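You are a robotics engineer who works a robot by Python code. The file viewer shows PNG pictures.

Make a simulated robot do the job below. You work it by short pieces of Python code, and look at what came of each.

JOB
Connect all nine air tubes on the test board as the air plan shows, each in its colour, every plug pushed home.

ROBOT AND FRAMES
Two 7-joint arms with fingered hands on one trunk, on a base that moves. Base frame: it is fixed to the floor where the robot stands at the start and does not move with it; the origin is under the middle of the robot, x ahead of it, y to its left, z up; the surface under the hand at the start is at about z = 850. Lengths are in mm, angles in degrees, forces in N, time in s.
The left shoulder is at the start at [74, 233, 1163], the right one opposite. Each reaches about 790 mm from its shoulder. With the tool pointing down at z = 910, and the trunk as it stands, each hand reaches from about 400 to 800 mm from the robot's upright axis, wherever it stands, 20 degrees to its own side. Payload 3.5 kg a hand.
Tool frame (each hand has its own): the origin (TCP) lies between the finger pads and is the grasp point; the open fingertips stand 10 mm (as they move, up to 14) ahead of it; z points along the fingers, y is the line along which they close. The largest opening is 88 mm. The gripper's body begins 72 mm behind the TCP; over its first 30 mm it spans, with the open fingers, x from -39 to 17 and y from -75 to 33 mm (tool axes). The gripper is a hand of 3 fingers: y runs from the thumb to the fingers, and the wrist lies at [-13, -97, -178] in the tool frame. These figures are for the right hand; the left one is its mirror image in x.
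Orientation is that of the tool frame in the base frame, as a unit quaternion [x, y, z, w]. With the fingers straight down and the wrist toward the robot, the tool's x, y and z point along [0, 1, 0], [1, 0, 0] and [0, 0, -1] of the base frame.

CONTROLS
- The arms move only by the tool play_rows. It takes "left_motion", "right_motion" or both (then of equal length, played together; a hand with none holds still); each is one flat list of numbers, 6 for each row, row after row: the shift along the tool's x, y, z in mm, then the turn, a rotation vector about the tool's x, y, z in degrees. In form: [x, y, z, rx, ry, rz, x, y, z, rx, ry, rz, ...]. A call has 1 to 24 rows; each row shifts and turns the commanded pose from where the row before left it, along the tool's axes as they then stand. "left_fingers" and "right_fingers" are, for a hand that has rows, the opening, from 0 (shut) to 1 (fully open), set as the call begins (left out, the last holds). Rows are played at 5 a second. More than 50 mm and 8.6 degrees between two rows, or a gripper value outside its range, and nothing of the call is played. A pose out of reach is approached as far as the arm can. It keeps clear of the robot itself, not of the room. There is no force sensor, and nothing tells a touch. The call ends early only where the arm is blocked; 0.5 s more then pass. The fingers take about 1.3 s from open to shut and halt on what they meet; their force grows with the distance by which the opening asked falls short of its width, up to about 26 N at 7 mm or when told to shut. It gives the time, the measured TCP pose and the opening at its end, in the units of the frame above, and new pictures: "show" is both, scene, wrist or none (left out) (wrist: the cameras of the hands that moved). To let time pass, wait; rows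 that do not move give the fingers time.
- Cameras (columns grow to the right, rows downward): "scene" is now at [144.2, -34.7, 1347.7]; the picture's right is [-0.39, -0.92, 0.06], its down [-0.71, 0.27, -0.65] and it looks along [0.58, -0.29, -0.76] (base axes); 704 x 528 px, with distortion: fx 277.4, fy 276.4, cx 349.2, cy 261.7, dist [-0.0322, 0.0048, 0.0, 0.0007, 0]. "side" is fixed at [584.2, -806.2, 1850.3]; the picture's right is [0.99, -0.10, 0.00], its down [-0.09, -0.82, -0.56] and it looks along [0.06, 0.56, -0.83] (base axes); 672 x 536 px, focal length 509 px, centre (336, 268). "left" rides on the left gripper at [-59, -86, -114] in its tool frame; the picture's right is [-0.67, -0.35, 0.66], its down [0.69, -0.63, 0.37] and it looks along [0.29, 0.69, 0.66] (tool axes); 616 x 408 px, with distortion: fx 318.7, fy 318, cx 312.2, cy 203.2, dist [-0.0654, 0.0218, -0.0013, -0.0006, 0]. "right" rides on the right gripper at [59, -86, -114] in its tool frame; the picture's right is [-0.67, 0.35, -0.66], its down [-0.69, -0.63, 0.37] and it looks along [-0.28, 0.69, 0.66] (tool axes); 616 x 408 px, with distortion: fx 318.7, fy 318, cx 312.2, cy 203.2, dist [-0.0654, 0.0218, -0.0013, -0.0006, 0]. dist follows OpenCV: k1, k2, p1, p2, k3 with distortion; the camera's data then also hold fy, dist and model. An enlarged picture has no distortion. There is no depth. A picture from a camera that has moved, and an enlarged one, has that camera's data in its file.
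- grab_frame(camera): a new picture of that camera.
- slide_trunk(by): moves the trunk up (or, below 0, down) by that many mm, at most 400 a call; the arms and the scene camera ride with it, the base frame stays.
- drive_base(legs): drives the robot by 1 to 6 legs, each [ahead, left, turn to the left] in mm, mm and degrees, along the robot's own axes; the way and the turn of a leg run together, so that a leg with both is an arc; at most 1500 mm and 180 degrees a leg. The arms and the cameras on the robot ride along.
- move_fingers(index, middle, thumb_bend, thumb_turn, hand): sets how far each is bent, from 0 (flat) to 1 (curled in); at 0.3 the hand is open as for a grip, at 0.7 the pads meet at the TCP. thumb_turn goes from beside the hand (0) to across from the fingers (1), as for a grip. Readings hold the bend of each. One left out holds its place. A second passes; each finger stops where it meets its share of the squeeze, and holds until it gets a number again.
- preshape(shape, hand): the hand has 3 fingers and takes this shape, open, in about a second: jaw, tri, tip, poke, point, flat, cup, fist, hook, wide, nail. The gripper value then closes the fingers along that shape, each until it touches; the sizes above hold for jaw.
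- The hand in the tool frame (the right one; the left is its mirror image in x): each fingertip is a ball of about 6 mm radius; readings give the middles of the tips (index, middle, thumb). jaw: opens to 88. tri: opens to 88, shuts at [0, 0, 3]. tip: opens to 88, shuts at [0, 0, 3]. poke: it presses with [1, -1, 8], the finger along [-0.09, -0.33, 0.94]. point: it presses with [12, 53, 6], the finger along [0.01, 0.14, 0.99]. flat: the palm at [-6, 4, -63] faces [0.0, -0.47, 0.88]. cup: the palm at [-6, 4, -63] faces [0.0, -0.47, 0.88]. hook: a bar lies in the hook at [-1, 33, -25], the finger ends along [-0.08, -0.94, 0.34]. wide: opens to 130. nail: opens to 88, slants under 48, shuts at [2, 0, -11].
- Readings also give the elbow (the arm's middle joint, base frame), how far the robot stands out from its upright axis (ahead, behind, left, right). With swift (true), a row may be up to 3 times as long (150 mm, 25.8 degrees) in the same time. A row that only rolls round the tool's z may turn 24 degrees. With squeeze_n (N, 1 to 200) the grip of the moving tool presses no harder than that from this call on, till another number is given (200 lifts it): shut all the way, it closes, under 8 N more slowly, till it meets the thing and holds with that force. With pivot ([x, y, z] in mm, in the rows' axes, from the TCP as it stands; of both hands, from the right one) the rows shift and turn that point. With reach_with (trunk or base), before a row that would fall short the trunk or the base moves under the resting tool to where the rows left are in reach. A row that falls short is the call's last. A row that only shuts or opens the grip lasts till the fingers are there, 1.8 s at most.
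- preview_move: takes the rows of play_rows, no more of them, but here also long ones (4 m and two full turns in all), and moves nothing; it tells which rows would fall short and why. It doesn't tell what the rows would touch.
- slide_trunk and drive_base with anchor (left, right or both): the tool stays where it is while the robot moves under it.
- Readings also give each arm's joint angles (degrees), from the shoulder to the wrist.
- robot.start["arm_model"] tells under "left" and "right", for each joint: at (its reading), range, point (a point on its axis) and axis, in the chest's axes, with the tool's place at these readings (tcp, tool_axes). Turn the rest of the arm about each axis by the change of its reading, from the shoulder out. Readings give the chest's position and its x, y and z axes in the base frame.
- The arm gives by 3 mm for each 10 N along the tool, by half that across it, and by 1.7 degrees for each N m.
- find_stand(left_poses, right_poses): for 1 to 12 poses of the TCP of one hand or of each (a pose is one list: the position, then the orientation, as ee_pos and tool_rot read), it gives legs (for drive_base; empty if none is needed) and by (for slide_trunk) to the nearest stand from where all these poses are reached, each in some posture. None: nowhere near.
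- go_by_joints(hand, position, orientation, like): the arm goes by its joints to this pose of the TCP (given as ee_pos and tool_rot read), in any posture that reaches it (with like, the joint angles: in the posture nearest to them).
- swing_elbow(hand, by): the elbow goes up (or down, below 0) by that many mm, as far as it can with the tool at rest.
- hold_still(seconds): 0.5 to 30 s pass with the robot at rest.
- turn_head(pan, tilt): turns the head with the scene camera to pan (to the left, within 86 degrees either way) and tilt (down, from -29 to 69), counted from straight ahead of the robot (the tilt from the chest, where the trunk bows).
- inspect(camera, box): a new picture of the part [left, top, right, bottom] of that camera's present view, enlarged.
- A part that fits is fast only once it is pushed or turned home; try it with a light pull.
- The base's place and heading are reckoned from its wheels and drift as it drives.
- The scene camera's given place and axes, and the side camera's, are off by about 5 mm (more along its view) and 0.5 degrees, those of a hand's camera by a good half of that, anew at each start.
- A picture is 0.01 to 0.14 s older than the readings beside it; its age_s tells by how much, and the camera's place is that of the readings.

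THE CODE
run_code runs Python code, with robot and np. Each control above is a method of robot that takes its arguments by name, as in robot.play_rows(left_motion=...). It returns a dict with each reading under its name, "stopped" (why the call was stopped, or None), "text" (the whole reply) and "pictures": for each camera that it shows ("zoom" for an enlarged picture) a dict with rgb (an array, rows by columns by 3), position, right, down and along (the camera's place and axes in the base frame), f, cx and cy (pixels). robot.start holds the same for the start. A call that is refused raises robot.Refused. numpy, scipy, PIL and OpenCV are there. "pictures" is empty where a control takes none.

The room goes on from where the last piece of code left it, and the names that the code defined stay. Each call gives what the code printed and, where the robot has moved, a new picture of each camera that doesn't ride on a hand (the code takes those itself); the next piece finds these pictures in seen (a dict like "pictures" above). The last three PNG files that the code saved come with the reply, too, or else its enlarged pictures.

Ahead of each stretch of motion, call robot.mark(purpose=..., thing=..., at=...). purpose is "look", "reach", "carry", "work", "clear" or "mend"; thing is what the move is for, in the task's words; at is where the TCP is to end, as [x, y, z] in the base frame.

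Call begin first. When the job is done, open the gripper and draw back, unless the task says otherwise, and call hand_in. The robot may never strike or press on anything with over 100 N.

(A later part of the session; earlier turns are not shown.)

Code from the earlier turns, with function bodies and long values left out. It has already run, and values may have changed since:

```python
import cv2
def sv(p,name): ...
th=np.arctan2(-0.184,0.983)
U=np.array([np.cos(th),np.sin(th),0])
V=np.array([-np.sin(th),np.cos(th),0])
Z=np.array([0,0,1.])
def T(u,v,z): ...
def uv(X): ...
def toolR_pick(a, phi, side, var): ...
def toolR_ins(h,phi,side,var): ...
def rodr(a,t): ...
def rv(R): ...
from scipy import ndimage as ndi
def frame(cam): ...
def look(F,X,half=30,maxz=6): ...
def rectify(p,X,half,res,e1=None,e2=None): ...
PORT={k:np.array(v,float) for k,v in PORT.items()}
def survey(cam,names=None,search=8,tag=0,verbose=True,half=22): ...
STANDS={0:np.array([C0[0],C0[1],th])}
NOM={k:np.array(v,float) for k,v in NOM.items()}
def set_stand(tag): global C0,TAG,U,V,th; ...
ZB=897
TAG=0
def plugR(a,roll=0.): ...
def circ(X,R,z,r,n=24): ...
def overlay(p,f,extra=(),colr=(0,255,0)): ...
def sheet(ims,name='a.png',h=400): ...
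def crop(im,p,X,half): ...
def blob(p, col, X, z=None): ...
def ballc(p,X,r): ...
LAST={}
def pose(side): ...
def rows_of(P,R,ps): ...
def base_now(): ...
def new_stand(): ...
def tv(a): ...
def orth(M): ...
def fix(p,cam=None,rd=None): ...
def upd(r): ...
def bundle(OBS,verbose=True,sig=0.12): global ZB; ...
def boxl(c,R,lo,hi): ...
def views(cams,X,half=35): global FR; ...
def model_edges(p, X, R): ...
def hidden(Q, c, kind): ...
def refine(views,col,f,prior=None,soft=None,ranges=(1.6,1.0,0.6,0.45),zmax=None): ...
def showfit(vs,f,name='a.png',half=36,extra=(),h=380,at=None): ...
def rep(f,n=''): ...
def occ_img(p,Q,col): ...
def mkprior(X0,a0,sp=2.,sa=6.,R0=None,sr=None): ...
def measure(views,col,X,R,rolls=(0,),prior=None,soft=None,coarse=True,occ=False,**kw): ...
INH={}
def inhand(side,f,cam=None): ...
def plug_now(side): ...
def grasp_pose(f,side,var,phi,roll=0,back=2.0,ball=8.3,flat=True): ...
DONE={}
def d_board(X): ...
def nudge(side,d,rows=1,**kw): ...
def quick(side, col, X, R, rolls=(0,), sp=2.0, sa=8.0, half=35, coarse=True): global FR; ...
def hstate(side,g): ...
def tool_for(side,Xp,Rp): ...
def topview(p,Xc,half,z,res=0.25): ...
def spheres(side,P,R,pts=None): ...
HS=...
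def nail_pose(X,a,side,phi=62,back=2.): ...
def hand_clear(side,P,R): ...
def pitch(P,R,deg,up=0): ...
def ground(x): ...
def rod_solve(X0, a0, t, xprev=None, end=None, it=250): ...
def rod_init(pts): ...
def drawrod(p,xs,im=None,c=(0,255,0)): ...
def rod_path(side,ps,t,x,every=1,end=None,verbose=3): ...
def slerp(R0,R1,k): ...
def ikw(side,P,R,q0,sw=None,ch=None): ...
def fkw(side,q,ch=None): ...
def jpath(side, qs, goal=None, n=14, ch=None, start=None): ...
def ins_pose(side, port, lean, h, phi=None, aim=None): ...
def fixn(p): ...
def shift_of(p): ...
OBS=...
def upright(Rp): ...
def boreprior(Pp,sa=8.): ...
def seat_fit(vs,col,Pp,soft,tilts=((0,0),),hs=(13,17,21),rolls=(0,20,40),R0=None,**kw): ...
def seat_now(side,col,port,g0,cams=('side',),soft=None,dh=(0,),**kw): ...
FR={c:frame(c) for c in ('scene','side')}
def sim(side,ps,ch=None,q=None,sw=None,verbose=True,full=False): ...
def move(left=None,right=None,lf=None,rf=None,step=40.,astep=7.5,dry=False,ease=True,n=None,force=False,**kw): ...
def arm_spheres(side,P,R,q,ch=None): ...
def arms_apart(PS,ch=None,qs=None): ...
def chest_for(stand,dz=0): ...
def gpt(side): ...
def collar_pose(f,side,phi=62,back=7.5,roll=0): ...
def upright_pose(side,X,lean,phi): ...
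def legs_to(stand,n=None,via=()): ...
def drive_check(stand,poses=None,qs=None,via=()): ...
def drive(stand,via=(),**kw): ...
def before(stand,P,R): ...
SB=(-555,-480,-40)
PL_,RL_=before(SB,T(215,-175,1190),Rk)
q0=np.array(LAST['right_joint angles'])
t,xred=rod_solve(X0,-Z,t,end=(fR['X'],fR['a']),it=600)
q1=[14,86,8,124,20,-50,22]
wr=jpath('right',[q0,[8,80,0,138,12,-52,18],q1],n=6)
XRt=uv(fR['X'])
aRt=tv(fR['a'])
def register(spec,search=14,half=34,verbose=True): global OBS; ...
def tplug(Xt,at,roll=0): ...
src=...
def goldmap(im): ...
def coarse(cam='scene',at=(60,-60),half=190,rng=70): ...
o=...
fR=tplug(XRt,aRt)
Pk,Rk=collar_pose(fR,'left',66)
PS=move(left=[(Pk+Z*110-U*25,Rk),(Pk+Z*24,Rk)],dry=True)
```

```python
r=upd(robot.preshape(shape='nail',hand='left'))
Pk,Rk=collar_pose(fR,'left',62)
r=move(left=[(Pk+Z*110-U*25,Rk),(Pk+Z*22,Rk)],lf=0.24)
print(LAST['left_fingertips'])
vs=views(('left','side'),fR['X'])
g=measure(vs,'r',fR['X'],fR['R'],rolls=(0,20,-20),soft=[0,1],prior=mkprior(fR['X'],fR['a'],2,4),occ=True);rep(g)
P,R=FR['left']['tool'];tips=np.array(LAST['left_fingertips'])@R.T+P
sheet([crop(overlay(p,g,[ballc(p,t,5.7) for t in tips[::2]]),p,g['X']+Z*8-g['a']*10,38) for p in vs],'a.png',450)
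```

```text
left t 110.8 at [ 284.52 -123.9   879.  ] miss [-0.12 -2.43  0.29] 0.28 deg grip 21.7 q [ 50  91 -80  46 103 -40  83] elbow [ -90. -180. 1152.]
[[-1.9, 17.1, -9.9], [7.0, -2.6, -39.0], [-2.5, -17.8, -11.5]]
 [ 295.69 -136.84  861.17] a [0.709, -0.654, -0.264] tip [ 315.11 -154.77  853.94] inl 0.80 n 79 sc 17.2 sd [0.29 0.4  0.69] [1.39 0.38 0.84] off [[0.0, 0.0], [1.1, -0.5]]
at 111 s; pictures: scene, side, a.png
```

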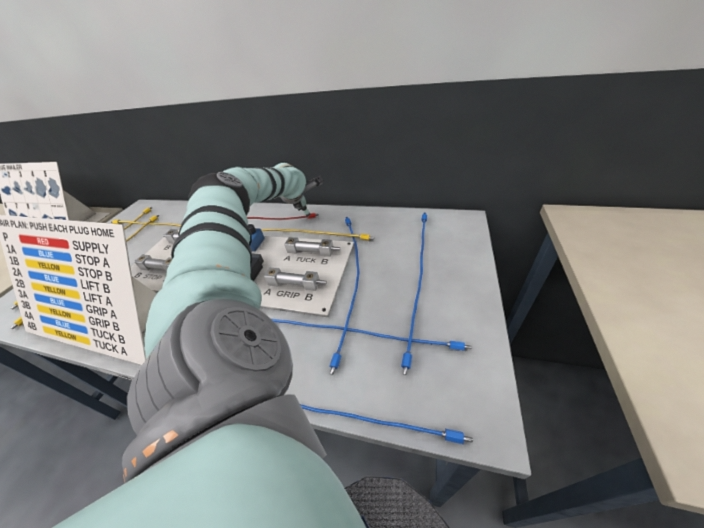

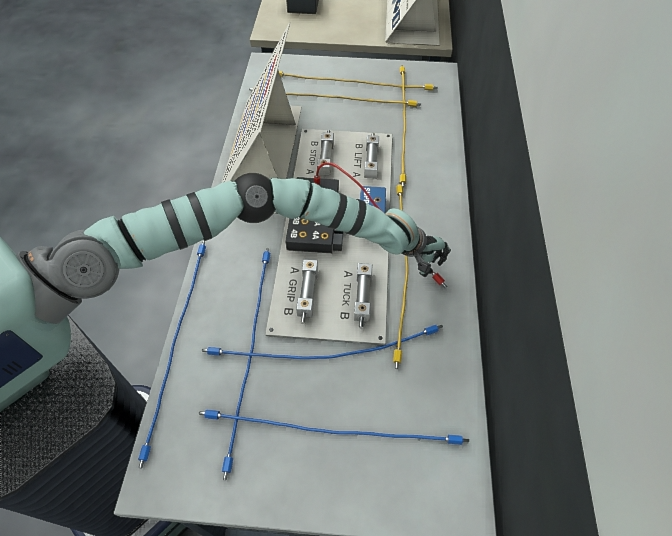

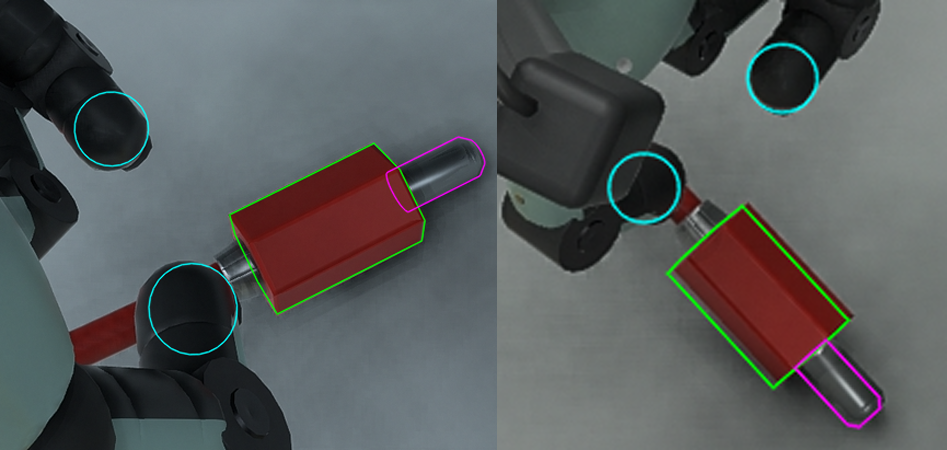

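```python
import inspect as _i
s=open('lib_mv.py').read()
import dis
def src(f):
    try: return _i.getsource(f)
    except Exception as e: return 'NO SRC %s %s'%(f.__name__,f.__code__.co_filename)
print(s[6800:9400])
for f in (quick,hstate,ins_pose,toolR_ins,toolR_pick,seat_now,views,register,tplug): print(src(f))
```

```text
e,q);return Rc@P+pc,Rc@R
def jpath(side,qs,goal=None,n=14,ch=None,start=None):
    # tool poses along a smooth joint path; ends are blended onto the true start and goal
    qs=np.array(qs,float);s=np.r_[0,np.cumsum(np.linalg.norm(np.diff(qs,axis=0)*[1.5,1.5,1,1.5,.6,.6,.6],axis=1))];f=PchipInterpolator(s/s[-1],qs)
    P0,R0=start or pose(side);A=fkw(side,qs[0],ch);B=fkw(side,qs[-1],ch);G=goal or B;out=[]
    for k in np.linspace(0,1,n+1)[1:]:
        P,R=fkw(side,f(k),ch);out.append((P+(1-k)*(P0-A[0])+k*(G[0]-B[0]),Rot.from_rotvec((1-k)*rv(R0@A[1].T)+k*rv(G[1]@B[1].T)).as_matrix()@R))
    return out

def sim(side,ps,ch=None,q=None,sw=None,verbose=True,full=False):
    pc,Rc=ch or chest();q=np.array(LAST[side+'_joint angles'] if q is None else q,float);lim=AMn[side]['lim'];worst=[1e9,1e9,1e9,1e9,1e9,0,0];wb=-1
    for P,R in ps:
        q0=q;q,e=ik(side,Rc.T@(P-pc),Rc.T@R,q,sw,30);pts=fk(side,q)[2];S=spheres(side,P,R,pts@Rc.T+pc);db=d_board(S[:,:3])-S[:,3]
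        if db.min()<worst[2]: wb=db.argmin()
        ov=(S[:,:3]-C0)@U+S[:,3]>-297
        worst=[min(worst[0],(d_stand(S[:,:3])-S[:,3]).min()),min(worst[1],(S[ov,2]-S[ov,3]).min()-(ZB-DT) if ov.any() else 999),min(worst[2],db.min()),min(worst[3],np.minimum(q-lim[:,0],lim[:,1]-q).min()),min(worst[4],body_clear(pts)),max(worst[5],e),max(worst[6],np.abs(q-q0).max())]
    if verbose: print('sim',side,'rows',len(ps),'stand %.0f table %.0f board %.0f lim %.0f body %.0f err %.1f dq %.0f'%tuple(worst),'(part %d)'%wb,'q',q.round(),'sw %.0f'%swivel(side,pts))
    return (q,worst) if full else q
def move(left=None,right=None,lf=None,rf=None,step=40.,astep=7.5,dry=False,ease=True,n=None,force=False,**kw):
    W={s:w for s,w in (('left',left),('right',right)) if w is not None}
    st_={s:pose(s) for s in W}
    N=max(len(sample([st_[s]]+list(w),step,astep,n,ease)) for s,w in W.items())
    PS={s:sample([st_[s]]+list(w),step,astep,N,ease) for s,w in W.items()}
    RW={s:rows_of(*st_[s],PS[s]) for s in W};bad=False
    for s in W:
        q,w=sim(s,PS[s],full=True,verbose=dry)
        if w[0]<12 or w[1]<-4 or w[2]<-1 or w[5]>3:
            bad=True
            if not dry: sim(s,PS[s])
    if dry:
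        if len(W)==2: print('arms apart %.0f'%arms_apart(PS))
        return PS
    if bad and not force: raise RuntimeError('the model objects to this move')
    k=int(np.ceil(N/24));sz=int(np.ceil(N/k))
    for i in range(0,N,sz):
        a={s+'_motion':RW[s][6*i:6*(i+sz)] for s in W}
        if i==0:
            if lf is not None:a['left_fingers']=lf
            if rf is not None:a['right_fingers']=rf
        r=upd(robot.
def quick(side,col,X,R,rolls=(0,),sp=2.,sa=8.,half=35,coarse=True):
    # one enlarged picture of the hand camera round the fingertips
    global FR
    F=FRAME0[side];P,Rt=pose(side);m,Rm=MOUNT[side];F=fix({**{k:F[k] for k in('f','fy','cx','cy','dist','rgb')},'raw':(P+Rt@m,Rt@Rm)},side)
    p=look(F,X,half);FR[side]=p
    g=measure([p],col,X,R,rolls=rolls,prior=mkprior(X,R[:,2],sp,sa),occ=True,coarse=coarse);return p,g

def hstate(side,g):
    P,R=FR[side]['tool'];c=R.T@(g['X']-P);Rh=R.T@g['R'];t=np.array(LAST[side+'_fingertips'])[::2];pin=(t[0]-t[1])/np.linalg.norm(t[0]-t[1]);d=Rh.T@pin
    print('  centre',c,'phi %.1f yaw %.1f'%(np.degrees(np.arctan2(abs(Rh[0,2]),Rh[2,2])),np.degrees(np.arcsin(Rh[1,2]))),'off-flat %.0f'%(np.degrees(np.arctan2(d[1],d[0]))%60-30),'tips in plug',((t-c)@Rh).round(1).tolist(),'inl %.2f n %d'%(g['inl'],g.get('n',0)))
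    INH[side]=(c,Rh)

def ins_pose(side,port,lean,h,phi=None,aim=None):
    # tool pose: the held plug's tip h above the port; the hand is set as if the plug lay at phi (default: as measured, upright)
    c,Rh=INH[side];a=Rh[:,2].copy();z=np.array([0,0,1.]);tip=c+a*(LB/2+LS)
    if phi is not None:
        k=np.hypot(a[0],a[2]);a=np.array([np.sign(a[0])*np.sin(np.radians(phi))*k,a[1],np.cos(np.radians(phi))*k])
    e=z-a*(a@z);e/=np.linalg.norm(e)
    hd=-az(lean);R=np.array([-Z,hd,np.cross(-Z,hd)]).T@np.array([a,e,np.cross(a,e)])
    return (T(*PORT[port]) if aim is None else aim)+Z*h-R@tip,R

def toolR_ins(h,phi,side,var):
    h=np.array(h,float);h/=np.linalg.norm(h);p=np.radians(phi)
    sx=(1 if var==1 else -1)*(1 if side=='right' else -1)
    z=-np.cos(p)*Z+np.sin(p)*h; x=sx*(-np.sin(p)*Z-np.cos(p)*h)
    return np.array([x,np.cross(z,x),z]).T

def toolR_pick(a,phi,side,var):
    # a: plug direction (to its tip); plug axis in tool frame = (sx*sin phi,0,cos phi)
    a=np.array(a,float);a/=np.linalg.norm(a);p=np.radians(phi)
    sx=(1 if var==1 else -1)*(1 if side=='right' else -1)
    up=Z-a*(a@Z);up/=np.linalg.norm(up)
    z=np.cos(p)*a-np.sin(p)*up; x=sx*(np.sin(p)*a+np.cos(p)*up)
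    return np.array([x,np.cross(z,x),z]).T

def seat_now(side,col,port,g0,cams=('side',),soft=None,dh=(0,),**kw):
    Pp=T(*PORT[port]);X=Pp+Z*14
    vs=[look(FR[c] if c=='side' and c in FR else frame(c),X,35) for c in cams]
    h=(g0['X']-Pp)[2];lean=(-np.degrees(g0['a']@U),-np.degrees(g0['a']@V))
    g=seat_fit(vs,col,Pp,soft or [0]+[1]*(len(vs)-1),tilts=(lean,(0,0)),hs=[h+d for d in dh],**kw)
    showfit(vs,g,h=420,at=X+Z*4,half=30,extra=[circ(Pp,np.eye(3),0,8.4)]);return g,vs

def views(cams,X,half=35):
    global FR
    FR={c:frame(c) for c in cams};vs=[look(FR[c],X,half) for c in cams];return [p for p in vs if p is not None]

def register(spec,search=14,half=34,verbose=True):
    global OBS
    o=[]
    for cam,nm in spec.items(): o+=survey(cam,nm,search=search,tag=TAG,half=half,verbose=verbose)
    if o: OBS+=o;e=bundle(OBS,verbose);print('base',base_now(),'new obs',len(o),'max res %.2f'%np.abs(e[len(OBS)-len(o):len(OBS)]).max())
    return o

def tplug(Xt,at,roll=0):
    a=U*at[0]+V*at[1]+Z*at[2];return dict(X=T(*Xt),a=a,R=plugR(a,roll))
at 111 s; pictures: none, as the robot has not moved
```

```python
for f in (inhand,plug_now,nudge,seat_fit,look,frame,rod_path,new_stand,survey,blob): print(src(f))
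rep(g,'g')
F=frame('left');S=frame('side');sheet([np.asarray(F['rgb']),np.asarray(S['rgb'])],'a.png',536)
```

```text
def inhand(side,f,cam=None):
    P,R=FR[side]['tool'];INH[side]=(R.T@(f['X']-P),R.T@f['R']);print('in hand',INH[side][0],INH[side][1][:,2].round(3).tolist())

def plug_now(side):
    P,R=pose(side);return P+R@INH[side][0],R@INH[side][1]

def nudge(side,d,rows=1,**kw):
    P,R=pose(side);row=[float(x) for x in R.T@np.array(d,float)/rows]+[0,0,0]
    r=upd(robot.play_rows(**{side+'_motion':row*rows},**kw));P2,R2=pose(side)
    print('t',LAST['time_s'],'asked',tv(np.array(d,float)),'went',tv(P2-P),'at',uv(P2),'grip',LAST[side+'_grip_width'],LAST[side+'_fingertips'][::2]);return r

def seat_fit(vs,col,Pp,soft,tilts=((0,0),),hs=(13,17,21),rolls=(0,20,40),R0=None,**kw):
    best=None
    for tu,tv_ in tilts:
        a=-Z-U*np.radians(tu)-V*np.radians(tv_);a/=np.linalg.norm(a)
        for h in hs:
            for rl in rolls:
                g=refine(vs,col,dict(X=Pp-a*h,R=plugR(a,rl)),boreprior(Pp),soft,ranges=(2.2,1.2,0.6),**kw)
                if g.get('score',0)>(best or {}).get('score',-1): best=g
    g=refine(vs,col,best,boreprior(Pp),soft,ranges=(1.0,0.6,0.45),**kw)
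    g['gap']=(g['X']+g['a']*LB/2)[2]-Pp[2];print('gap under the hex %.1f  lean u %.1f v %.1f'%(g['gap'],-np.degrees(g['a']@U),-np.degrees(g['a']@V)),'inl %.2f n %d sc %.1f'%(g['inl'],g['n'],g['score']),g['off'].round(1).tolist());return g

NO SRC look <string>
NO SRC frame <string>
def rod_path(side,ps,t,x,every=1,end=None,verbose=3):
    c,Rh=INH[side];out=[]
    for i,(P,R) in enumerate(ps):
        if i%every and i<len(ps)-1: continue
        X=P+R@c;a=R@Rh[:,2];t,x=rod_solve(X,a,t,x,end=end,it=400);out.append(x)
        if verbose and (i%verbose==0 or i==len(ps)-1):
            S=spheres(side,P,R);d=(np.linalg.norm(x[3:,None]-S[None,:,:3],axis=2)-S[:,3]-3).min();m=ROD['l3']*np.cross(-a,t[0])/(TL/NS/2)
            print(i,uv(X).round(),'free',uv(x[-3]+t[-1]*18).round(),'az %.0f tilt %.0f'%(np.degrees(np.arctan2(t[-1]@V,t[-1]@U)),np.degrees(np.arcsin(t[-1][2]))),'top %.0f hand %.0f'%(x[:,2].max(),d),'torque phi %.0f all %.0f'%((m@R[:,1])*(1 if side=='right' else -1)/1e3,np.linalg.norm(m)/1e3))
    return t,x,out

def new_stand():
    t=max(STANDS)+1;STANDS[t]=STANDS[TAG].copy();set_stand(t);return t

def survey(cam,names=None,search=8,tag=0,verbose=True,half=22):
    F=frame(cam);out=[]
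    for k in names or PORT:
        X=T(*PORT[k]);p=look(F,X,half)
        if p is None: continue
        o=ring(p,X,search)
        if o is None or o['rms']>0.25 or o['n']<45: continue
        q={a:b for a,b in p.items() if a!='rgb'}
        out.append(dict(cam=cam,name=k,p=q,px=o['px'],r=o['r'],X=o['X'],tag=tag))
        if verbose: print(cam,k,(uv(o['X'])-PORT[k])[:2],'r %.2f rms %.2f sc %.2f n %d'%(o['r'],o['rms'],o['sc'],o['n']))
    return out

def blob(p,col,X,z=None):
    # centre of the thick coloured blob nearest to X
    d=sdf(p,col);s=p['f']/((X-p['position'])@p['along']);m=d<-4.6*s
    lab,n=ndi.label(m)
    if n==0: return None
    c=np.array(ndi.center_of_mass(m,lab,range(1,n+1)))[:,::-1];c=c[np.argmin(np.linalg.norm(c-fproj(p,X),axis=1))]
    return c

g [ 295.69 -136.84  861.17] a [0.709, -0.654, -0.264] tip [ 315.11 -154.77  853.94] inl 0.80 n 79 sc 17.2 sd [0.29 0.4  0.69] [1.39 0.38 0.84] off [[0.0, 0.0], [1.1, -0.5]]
at 111 s; pictures: a.png
```

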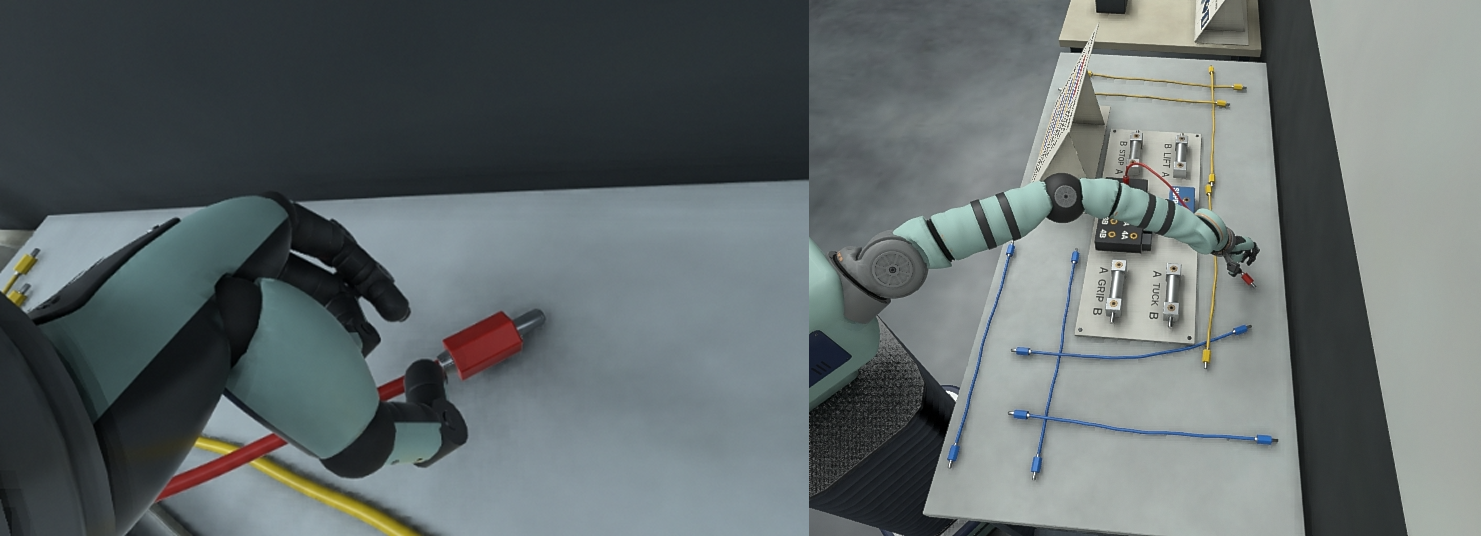

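```python
G=collar_pose(g,'left',62);P,R=pose('left')
print(uv(G[0]),uv(P),G[0]-P,np.degrees(rv(R.T@G[1])),LAST['left_fingertips'],hand_clear('left',*G))
tp=np.array(LAST['left_fingertips']);W=tp@G[1].T+G[0];print([uv(w) for w in W]);print(((W-g['X'])@g['R']).round(1))
move(left=[G],dry=True,step=8);
```

```text
[ 282.48 -122.6   857.96] [ 284.52 -123.9   879.  ] [ -1.72   1.71 -21.04] [-0.41  1.6  -0.66] [[-1.9, 17.1, -9.9], [7.0, -2.6, -39.0], [-2.5, -17.8, -11.5]] board 66 (part 14) stand 329
[array([ 293.85, -109.82,  868.04]), array([ 269.4 , -114.06,  894.47]), array([ 270.34, -135.61,  869.73])]
[[ 15.  -11.2 -20.8]
 [ 14.2  18.  -42.3]
 [-10.2  13.1 -21. ]]
sim left rows 4 stand 164 table 9 board 66 lim 40 body 321 err 0.1 dq 1 (part 14) q [ 50.  87. -81.  42. 101. -40.  84.] sw 123
at 111 s; pictures: none, as the robot has not moved
```

```python
move(left=[G],step=9)
r=upd(robot.play_rows(left_motion=[0]*6,left_fingers=0,squeeze_n=6))
print(LAST['left_grip_width'],LAST['left_fingertips'],uv(pose('left')[0]))
p,g2=quick('left','r',g['X'],g['R'],rolls=(0,20,40),sp=3,sa=10);rep(g2);hstate('left',g2);showfit([p],g2,h=500,half=40)
```

```text
left t 112.0 at [ 281.59 -122.18  859.9 ] miss [-0.78  0.59  1.94] 0.17 deg grip 21.7 q [ 53  89 -87  44 104 -38  84] elbow [ -89. -188. 1143.]
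0.0 [[-3.0, 4.4, -8.8], [6.8, -3.0, -40.6], [-1.4, -10.1, -11.0]] [ 281.59 -122.18  859.9 ]
 [ 294.12 -139.15  862.33] a [0.659, -0.703, -0.266] tip [ 312.18 -158.43  855.06] inl 0.87 n 38 sc 15.3 sd [0.24 0.35 0.51] [0.68 1.23 0.88] off [[0.0, 0.0]]
  centre [-20.75  -3.96   2.15] phi 61.9 yaw -4.0 off-flat -13 tips in plug [[0.3, -7.0, -21.3], [3.6, 7.3, -22.8]] inl 0.87 n 38
at 114 s; pictures: scene, side, a.png
```

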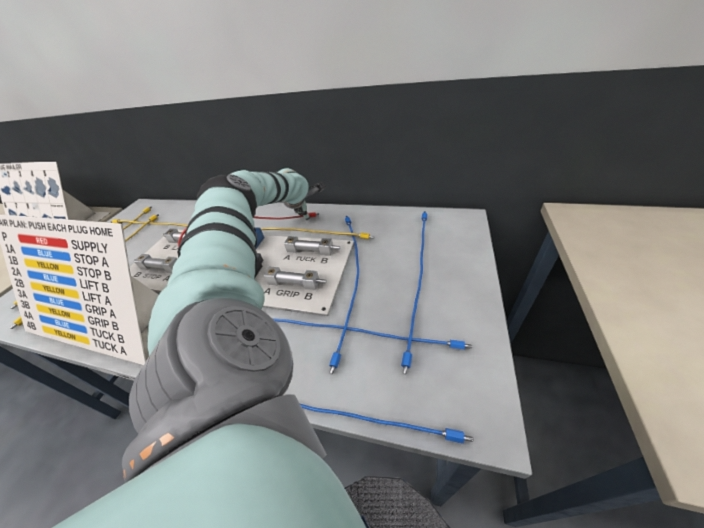

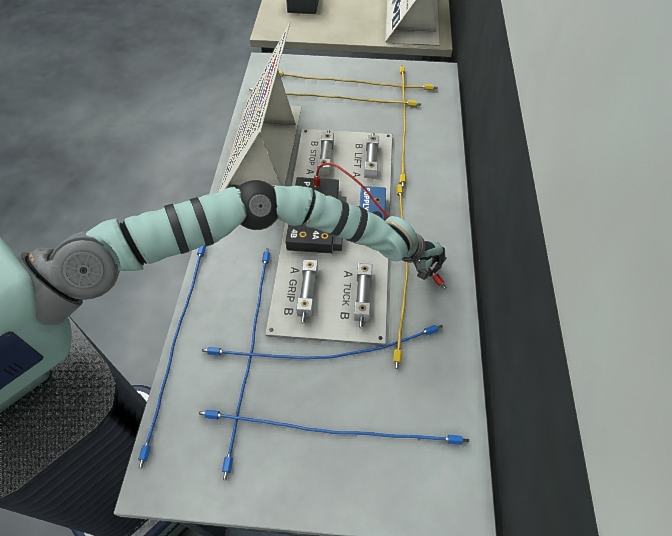

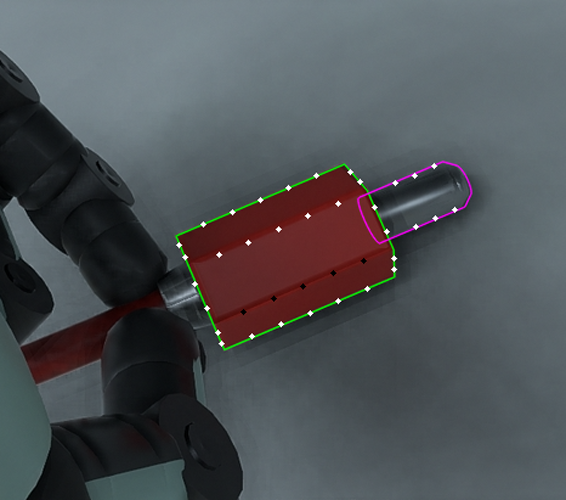

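```python
q0=np.array(LAST['left_joint angles'])
for lean in (240,255,270,285,300):
    G=ins_pose('left','SUP',lean,3);q=ikw('left',*G,q0,110);print(lean,uv(G[0]),q.round(),hand_clear('left',*ins_pose('left','SUP',lean,-14.4)));sim('left',[G],q=q)
X,Rp=plug_now('left')
Pp=T(*PORT['P'])+Z*13
t=rod_init([X,X-Rp[:,2]*100+Z*5,T(120,10,990),T(30,85,1030),T(-8,101,960),Pp]);END=(Pp,-Z)
t,x=rod_solve(X,Rp[:,2],t,None,END,it=800);t,x=rod_solve(X,Rp[:,2],t,None,END,it=800);print(np.array([uv(w) for w in x[::3]]).round())
sv(dict(rgb=drawrod(frame('side'),[x])),'a.png')
```

```text
240 [151.98  65.64 949.83] [-62.  79.  34.  80.  -1. -26.  57.] board 13 (part 0) stand 123
sim left rows 1 stand 15 table 76 board 30 lim 4 body 315 err 0.0 dq 0 (part 0) q [-62.  79.  34.  80.  -1. -26.  57.] sw 110
255 [150.29  66.99 949.83] [-57.  84.  31.  81.  21. -47.  55.] board 13 (part 0) stand 153
sim left rows 1 stand 40 table 76 board 30 lim 9 body 323 err 0.0 dq 0 (part 0) q [-57.  84.  31.  81.  21. -47.  55.] sw 110
270 [148.3   67.86 949.83] [-46.  89.  21.  77.  37. -65.  60.] board 14 (part 0) stand 187
sim left rows 1 stand 61 table 76 board 31 lim 20 body 331 err 0.0 dq 0 (part 0) q [-46.  89.  21.  77.  37. -65.  60.] sw 110
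285 [146.17  68.18 949.83] [-24.  93.   1.  69.  51. -81.  64.] board 21 (part 12) stand 223
sim left rows 1 stand 82 table 76 board 38 lim 42 body 335 err 0.0 dq 0 (part 12) q [-24.  93.   1.  69.  51. -81.  64.] sw 110
300 [144.02  67.95 949.83] [  9.  92. -30.  55.  63. -92.  68.] board 19 (part 13) stand 235
sim left rows 1 stand 110 table 76 board 35 lim 53 body 333 err 0.1 dq 0 (part 13) q [  9.  92. -30.  55.  63. -92.  68.] sw 110
[[ 294. -139.  862.]
 [ 258.  -99.  875.]
 [ 223.  -58.  888.]
 [ 189.  -20.  907.]
 [ 156.   13.  936.]
 [ 119.   41.  967.]
 [  76.   65.  990.]
 [  27.   87.  989.]
 [  -8.  102.  951.]
 [ -11.  103.  886.]]
at 114 s; pictures: a.png
```

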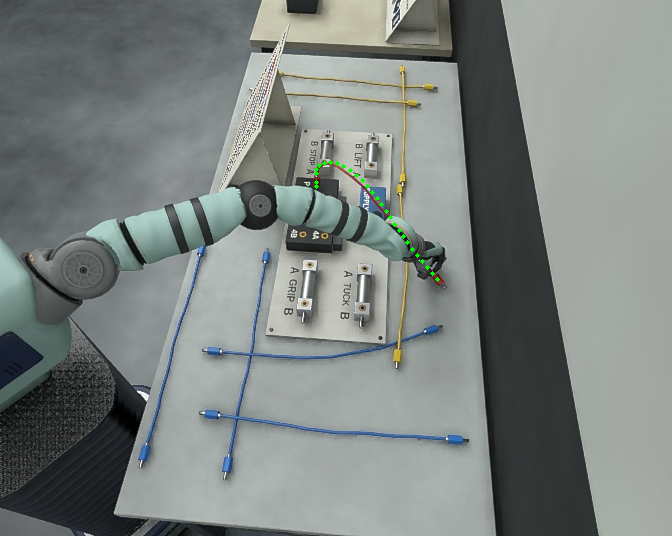

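```python
def via_plug(side,pts,R1):
    P0,R0=pose(side);c=INH[side][0];out=[]
    for Xt,k in pts:
        R=slerp(R0,R1,k);out.append((T(*Xt)-R@c,R))
    return out
x_red=x;t_red=t
for lean in (265,280):
    G=ins_pose('left','SUP',lean,14)
    W=via_plug('left',[((288,-132,890),0.04),((245,-65,945),0.4),((180,20,960),0.85)],G[1])+[G]
    PS=move(left=W,dry=True,step=25,astep=6)
    rod_path('left',PS['left'],t_red,x_red,end=END,verbose=3);
    print(robot.preview_move(left_motion=rows_of(*pose('left'),PS['left']))['text'][:300])
```

```text
sim left rows 17 stand 98 table 22 board 41 lim 30 body 321 err 0.2 dq 8 (part 0) q [  48.  117. -101.   83.   33.  -49.   84.] sw 144
0 [ 292. -137.  873.] free [-11. 103. 915.] az 167 tilt -89 top 997 hand 10 torque phi 6 all 7
3 [ 271. -106.  923.] free [-11. 103. 915.] az -152 tilt -90 top 1021 hand 10 torque phi 8 all 10
6 [248. -69. 944.] free [-11. 103. 915.] az -122 tilt -90 top 1049 hand 10 torque phi 8 all 10
9 [222. -33. 955.] free [-11. 103. 915.] az -98 tilt -90 top 1078 hand 10 torque phi 7 all 8
12 [193.   3. 960.] free [-11. 103. 915.] az -71 tilt -90 top 1105 hand 10 torque phi 6 all 6
15 [154.  51. 946.] free [-11. 102. 915.] az -25 tilt -90 top 1121 hand 9 torque phi 1 all 2
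16 [146.  60. 941.] free [-12. 102. 915.] az -15 tilt -90 top 1120 hand 9 torque phi -1 all 3
every row is in reach
left fingertips at the last pose, as now bent (base frame): [[792.0, -5.0, 960.0], [776.0, -24.0, 984.0], [777.0, -2.0, 962.0]]
sim left rows 16 stand 118 table 22 board 49 lim 36 body 322 err 0.2 dq 5 (part 14) q [ 52. 111. -99.  76.  55. -63.  76.] sw 138
0 [ 292. -137.  873.] free [-11. 103. 915.] az 167 tilt -89 top 997 hand 10 torque phi 6 all 7
3 [ 270. -105.  924.] free [-11. 103. 915.] az -149 tilt -90 top 1024 hand 10 torque phi 7 all 10
6 [245. -64. 945.] free [-11. 103. 915.] az -115 tilt -90 top 1057 hand 10 torque phi 6 all 9
9 [216. -26. 956.] free [-11. 103. 915.] az -87 tilt -90 top 1088 hand 10 torque phi 6 all 7
12 [183.  16. 960.] free [-11. 103. 915.] az -55 tilt -90 top 1114 hand 10 torque phi 4 all 5
15 [146.  60. 941.] free [-12. 102. 915.] az -15 tilt -90 top 1120 hand 8 torque phi -1 all 3
every row is in reach
left fingertips at the last pose, as now bent (base frame): [[793.0, -3.0, 960.0], [782.0, -26.0, 984.0], [778.0, -4.0, 962.0]]
at 114 s; pictures: scene, side
```

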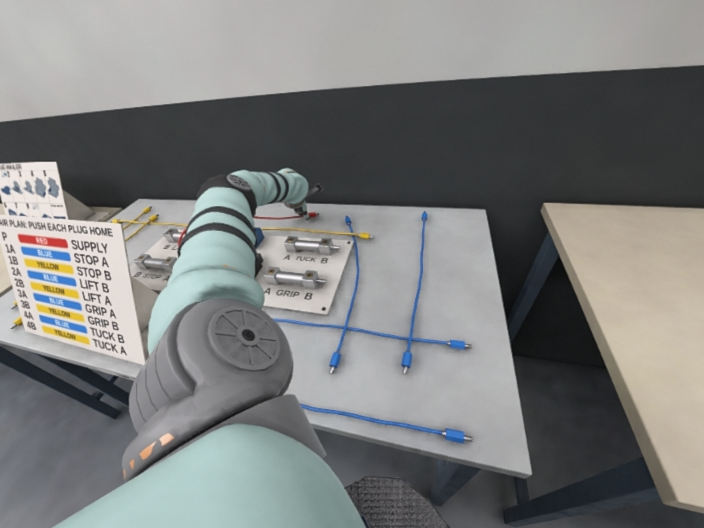

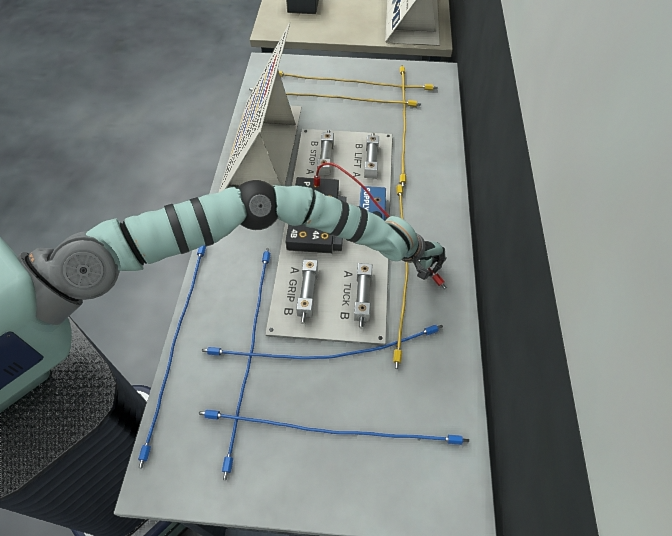

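```python
robot.mark(purpose='carry',thing='red tube, second plug, to SUPPLY',at=[float(v) for v in ins_pose('left','SUP',275,3)[0]])
G=ins_pose('left','SUP',275,14)
W=via_plug('left',[((288,-132,890),0.04),((268,-100,925),0.2)],G[1])
move(left=W,step=14,astep=5,squeeze_n=12)
def chk(side,col,rolls=(0,),sa=14,sp=4,show_=True,half=42):
    X,Rp=plug_now(side);p,g=quick(side,col,X,Rp,rolls=rolls,sp=sp,sa=sa,half=half);rep(g);hstate(side,g)
    if show_: showfit([p],g,h=500,half=half)
    return g
g2=chk('left','r',(0,20,40));print(LAST['left_fingertips'])
```

```text
left t 115.7 at [257.55 -81.14 927.1 ] miss [ 0.26  0.66 -1.  ] 0.06 deg grip 0.0 q [ 58  99 -87  54  95 -50  80] elbow [-102. -162. 1189.]
 [ 267.69 -101.66  926.48] a [0.498, -0.769, -0.401] tip [ 281.34 -122.73  915.5 ] inl 0.88 n 40 sc 14.2 sd [0.42 0.61 0.75] [0.96 1.18 1.  ] off [[0.0, 0.0]]
  centre [-22.2   -5.57  -0.54] phi 68.6 yaw -8.8 off-flat 14 tips in plug [[4.9, -6.5, -18.9], [1.3, 8.2, -22.2]] inl 0.88 n 40
[[-7.3, 4.2, -10.9], [7.4, -2.3, -48.1], [-1.4, -10.1, -11.0]]
at 116 s; pictures: scene, side, a.png
```

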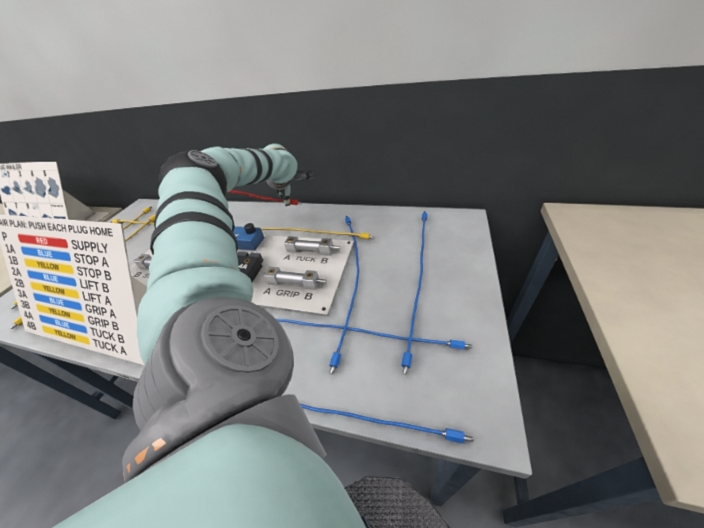

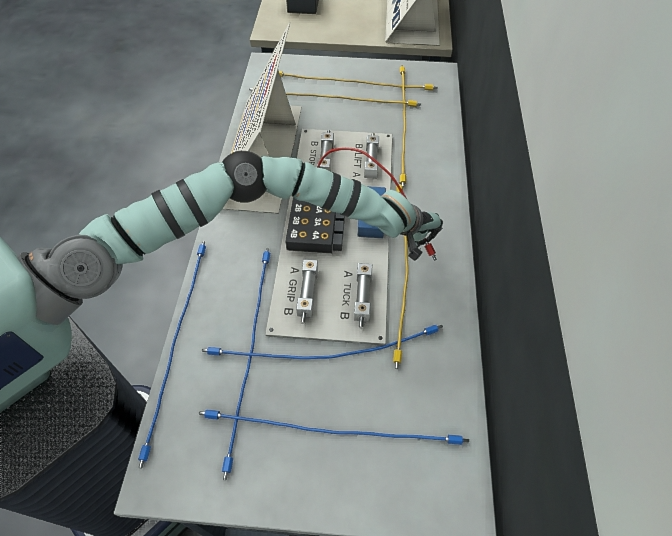

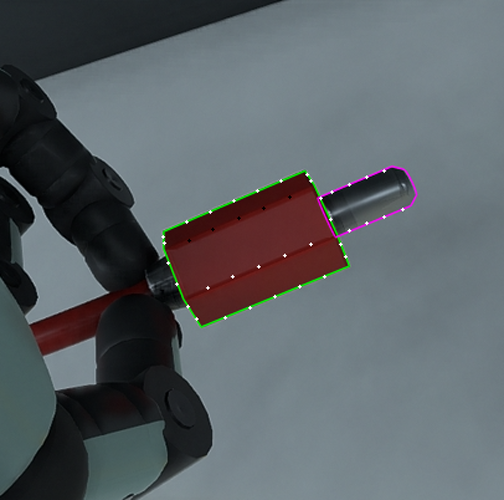

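```python
G=ins_pose('left','SUP',275,22,phi=66)
print(hand_clear('left',*ins_pose('left','SUP',275,-14.4,phi=66)))
W=via_plug('left',[((240,-58,948),0.3),((180,20,965),0.8)],G[1])+[G]
move(left=W,step=20,astep=6)
g2=chk('left','r',(0,20,40));print(LAST['left_fingertips'])
```

```text
board 9 (part 0) stand 209
left t 119.3 at [147.17  68.88 970.  ] miss [-0.02 -2.04  0.07] 0.14 deg grip 0.0 q [ 46 112 -96  81  47 -67  87] elbow [-153. -127. 1228.]
 [145.05  62.48 949.51] a [-0.053, 0.045, -0.998] tip [143.61  63.72 922.18] inl 0.93 n 29 sc 12.0 sd [1.23 1.64 0.44] [0.39 4.19 1.52] off [[0.0, 0.0]]
  centre [-20.5   -6.18   2.61] phi 62.8 yaw -11.4 off-flat 24 tips in plug [[-1.5, -6.8, -22.2], [7.4, 5.5, -22.7]] inl 0.93 n 29
[[-3.4, 4.6, -9.0], [7.4, -2.3, -48.1], [-0.6, -10.2, -11.2]]
at 119 s; pictures: scene, side, a.png
```

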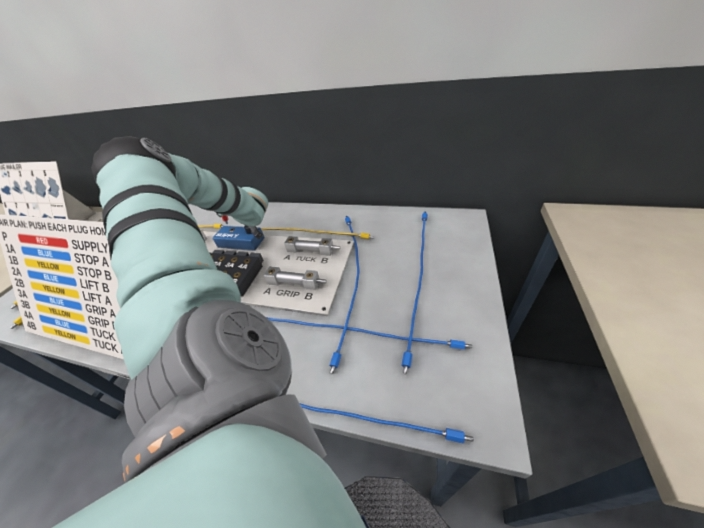

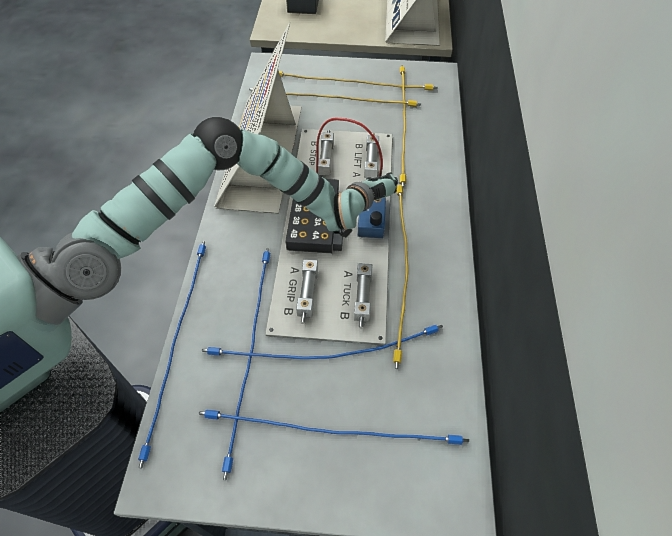

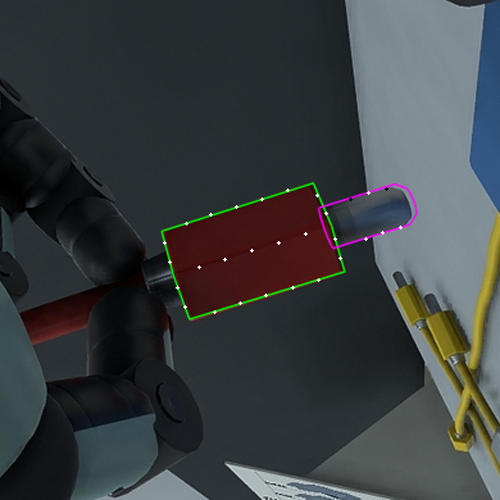

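```python
Pp=T(*PORT['SUP']);vs=views(['left','scene','side'],Pp+Z*25,50)
ims=[crop(overlay(p,g2,[circ(Pp,np.eye(3),0,8.4),circ(Pp,np.eye(3),0,4)]),p,Pp+Z*25,50) for p in vs]
sheet([np.asarray(FR['left']['rgb'])]+ims,'a.png',420);print(uv(FR['left']['position']))
```

```text
[ 85.29 -71.56 948.4 ]
at 119 s; pictures: a.png
```

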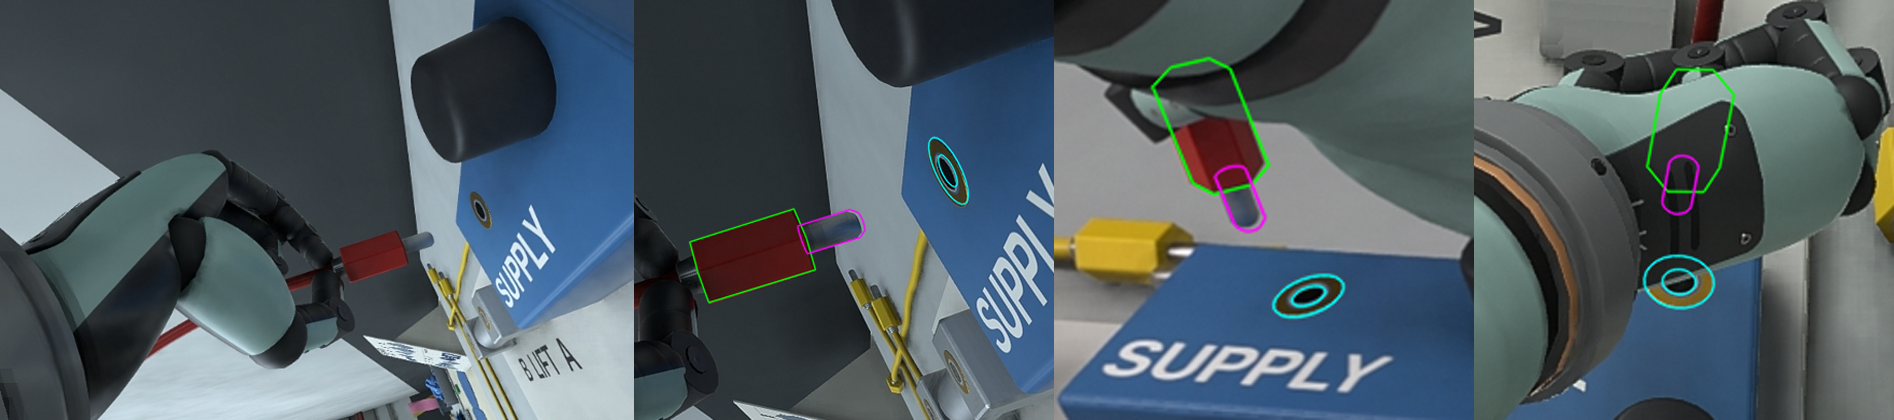

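```python
vs2=[look(FR[c],g2['X'],35) for c in ('left','scene')]
g3=measure(vs2,'r',g2['X'],g2['R'],rolls=(0,),prior=mkprior(g2['X'],g2['a'],3,8),soft=[0,0.5],coarse=False);rep(g3);hstate('left',g3);showfit(vs2,g3,h=450)
for h in (3,-14.4): G=ins_pose('left','SUP',275,h);print(uv(G[0]),hand_clear('left',*G),np.degrees(rv(pose('left')[1].T@G[1])))
```

```text
[144.98  62.46 949.79] a [-0.029, 0.097, -0.995] tip [144.2   65.12 922.53] inl 0.87 n 46 sc 15.7 sd [0.57 0.73 0.3 ] [0.32 2.27 1.21] off [[0.0, 0.0], [0.1, -0.2]]
  centre [-20.24  -6.21   2.48] phi 60.0 yaw -9.5 off-flat 25 tips in plug [[-2.7, -7.0, -21.8], [6.0, 5.5, -22.9]] inl 0.87 n 46
[147.51  68.27 949.83] board 35 (part 0) stand 195 [ 1.07 -5.6  -1.31]
[147.51  68.27 932.43] board 21 (part 14) stand 202 [ 1.07 -5.6  -1.31]
at 119 s; pictures: a.png
```

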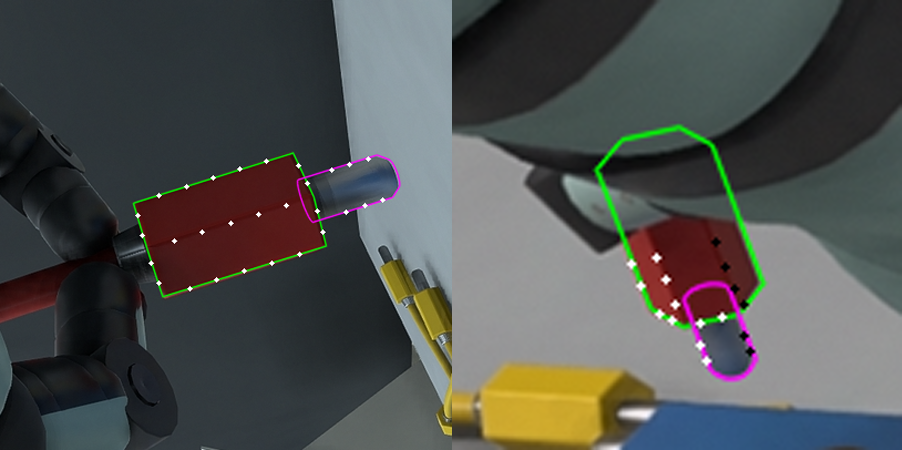

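```python
G=ins_pose('left','SUP',275,3,phi=63)
move(left=[G],step=10)
def two(side,col,cams,soft=None,half=35,sp=2.,sa=8,port=None,rolls=(0,),coarse=False):
    X,Rp=plug_now(side);vs=views([side]+list(cams),X+Rp[:,2]*6,half)
    g=measure([vs[0]],col,X,Rp,rolls=rolls,prior=mkprior(X,Rp[:,2],sp,sa),occ=True,coarse=True)
    if len(vs)>1: g=measure(vs,col,g['X'],g['R'],prior=mkprior(X,Rp[:,2],sp,sa),soft=soft or [0]+[0.5]*(len(vs)-1),coarse=False)
    rep(g);hstate(side,g);ex=[]
    if port:
        Pp=T(*PORT[port]);ex=[circ(Pp,np.eye(3),0,8.4),circ(Pp,np.eye(3),0,4)];print('tip - port',tv(g['tip']-Pp))
    showfit(vs,g,h=450,extra=ex,at=X+Rp[:,2]*6,half=half);return g,vs
g3,vs=two('left','r',['scene'],port='SUP')
```

```text
left t 120.6 at [146.29  67.26 950.  ] miss [-1.34  1.68 -0.17] 0.11 deg grip 0.0 q [ 45 111 -96  79  47 -65  90] elbow [-144. -129. 1222.]
 [144.46  59.79 930.11] a [-0.013, 0.058, -0.998] tip [144.1   61.39 902.76] inl 0.70 n 47 sc 14.2 sd [0.53 0.7  0.28] [0.33 2.24 1.23] off [[0.0, 0.0], [0.8, -1.0]]
  centre [-20.22  -6.33   2.4 ] phi 59.5 yaw -9.7 off-flat 26 tips in plug [[-2.8, -6.9, -21.8], [5.7, 5.7, -22.8]] inl 0.70 n 47
tip - port [-1.9   1.49  2.88]
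at 121 s; pictures: scene, side, a.png
```

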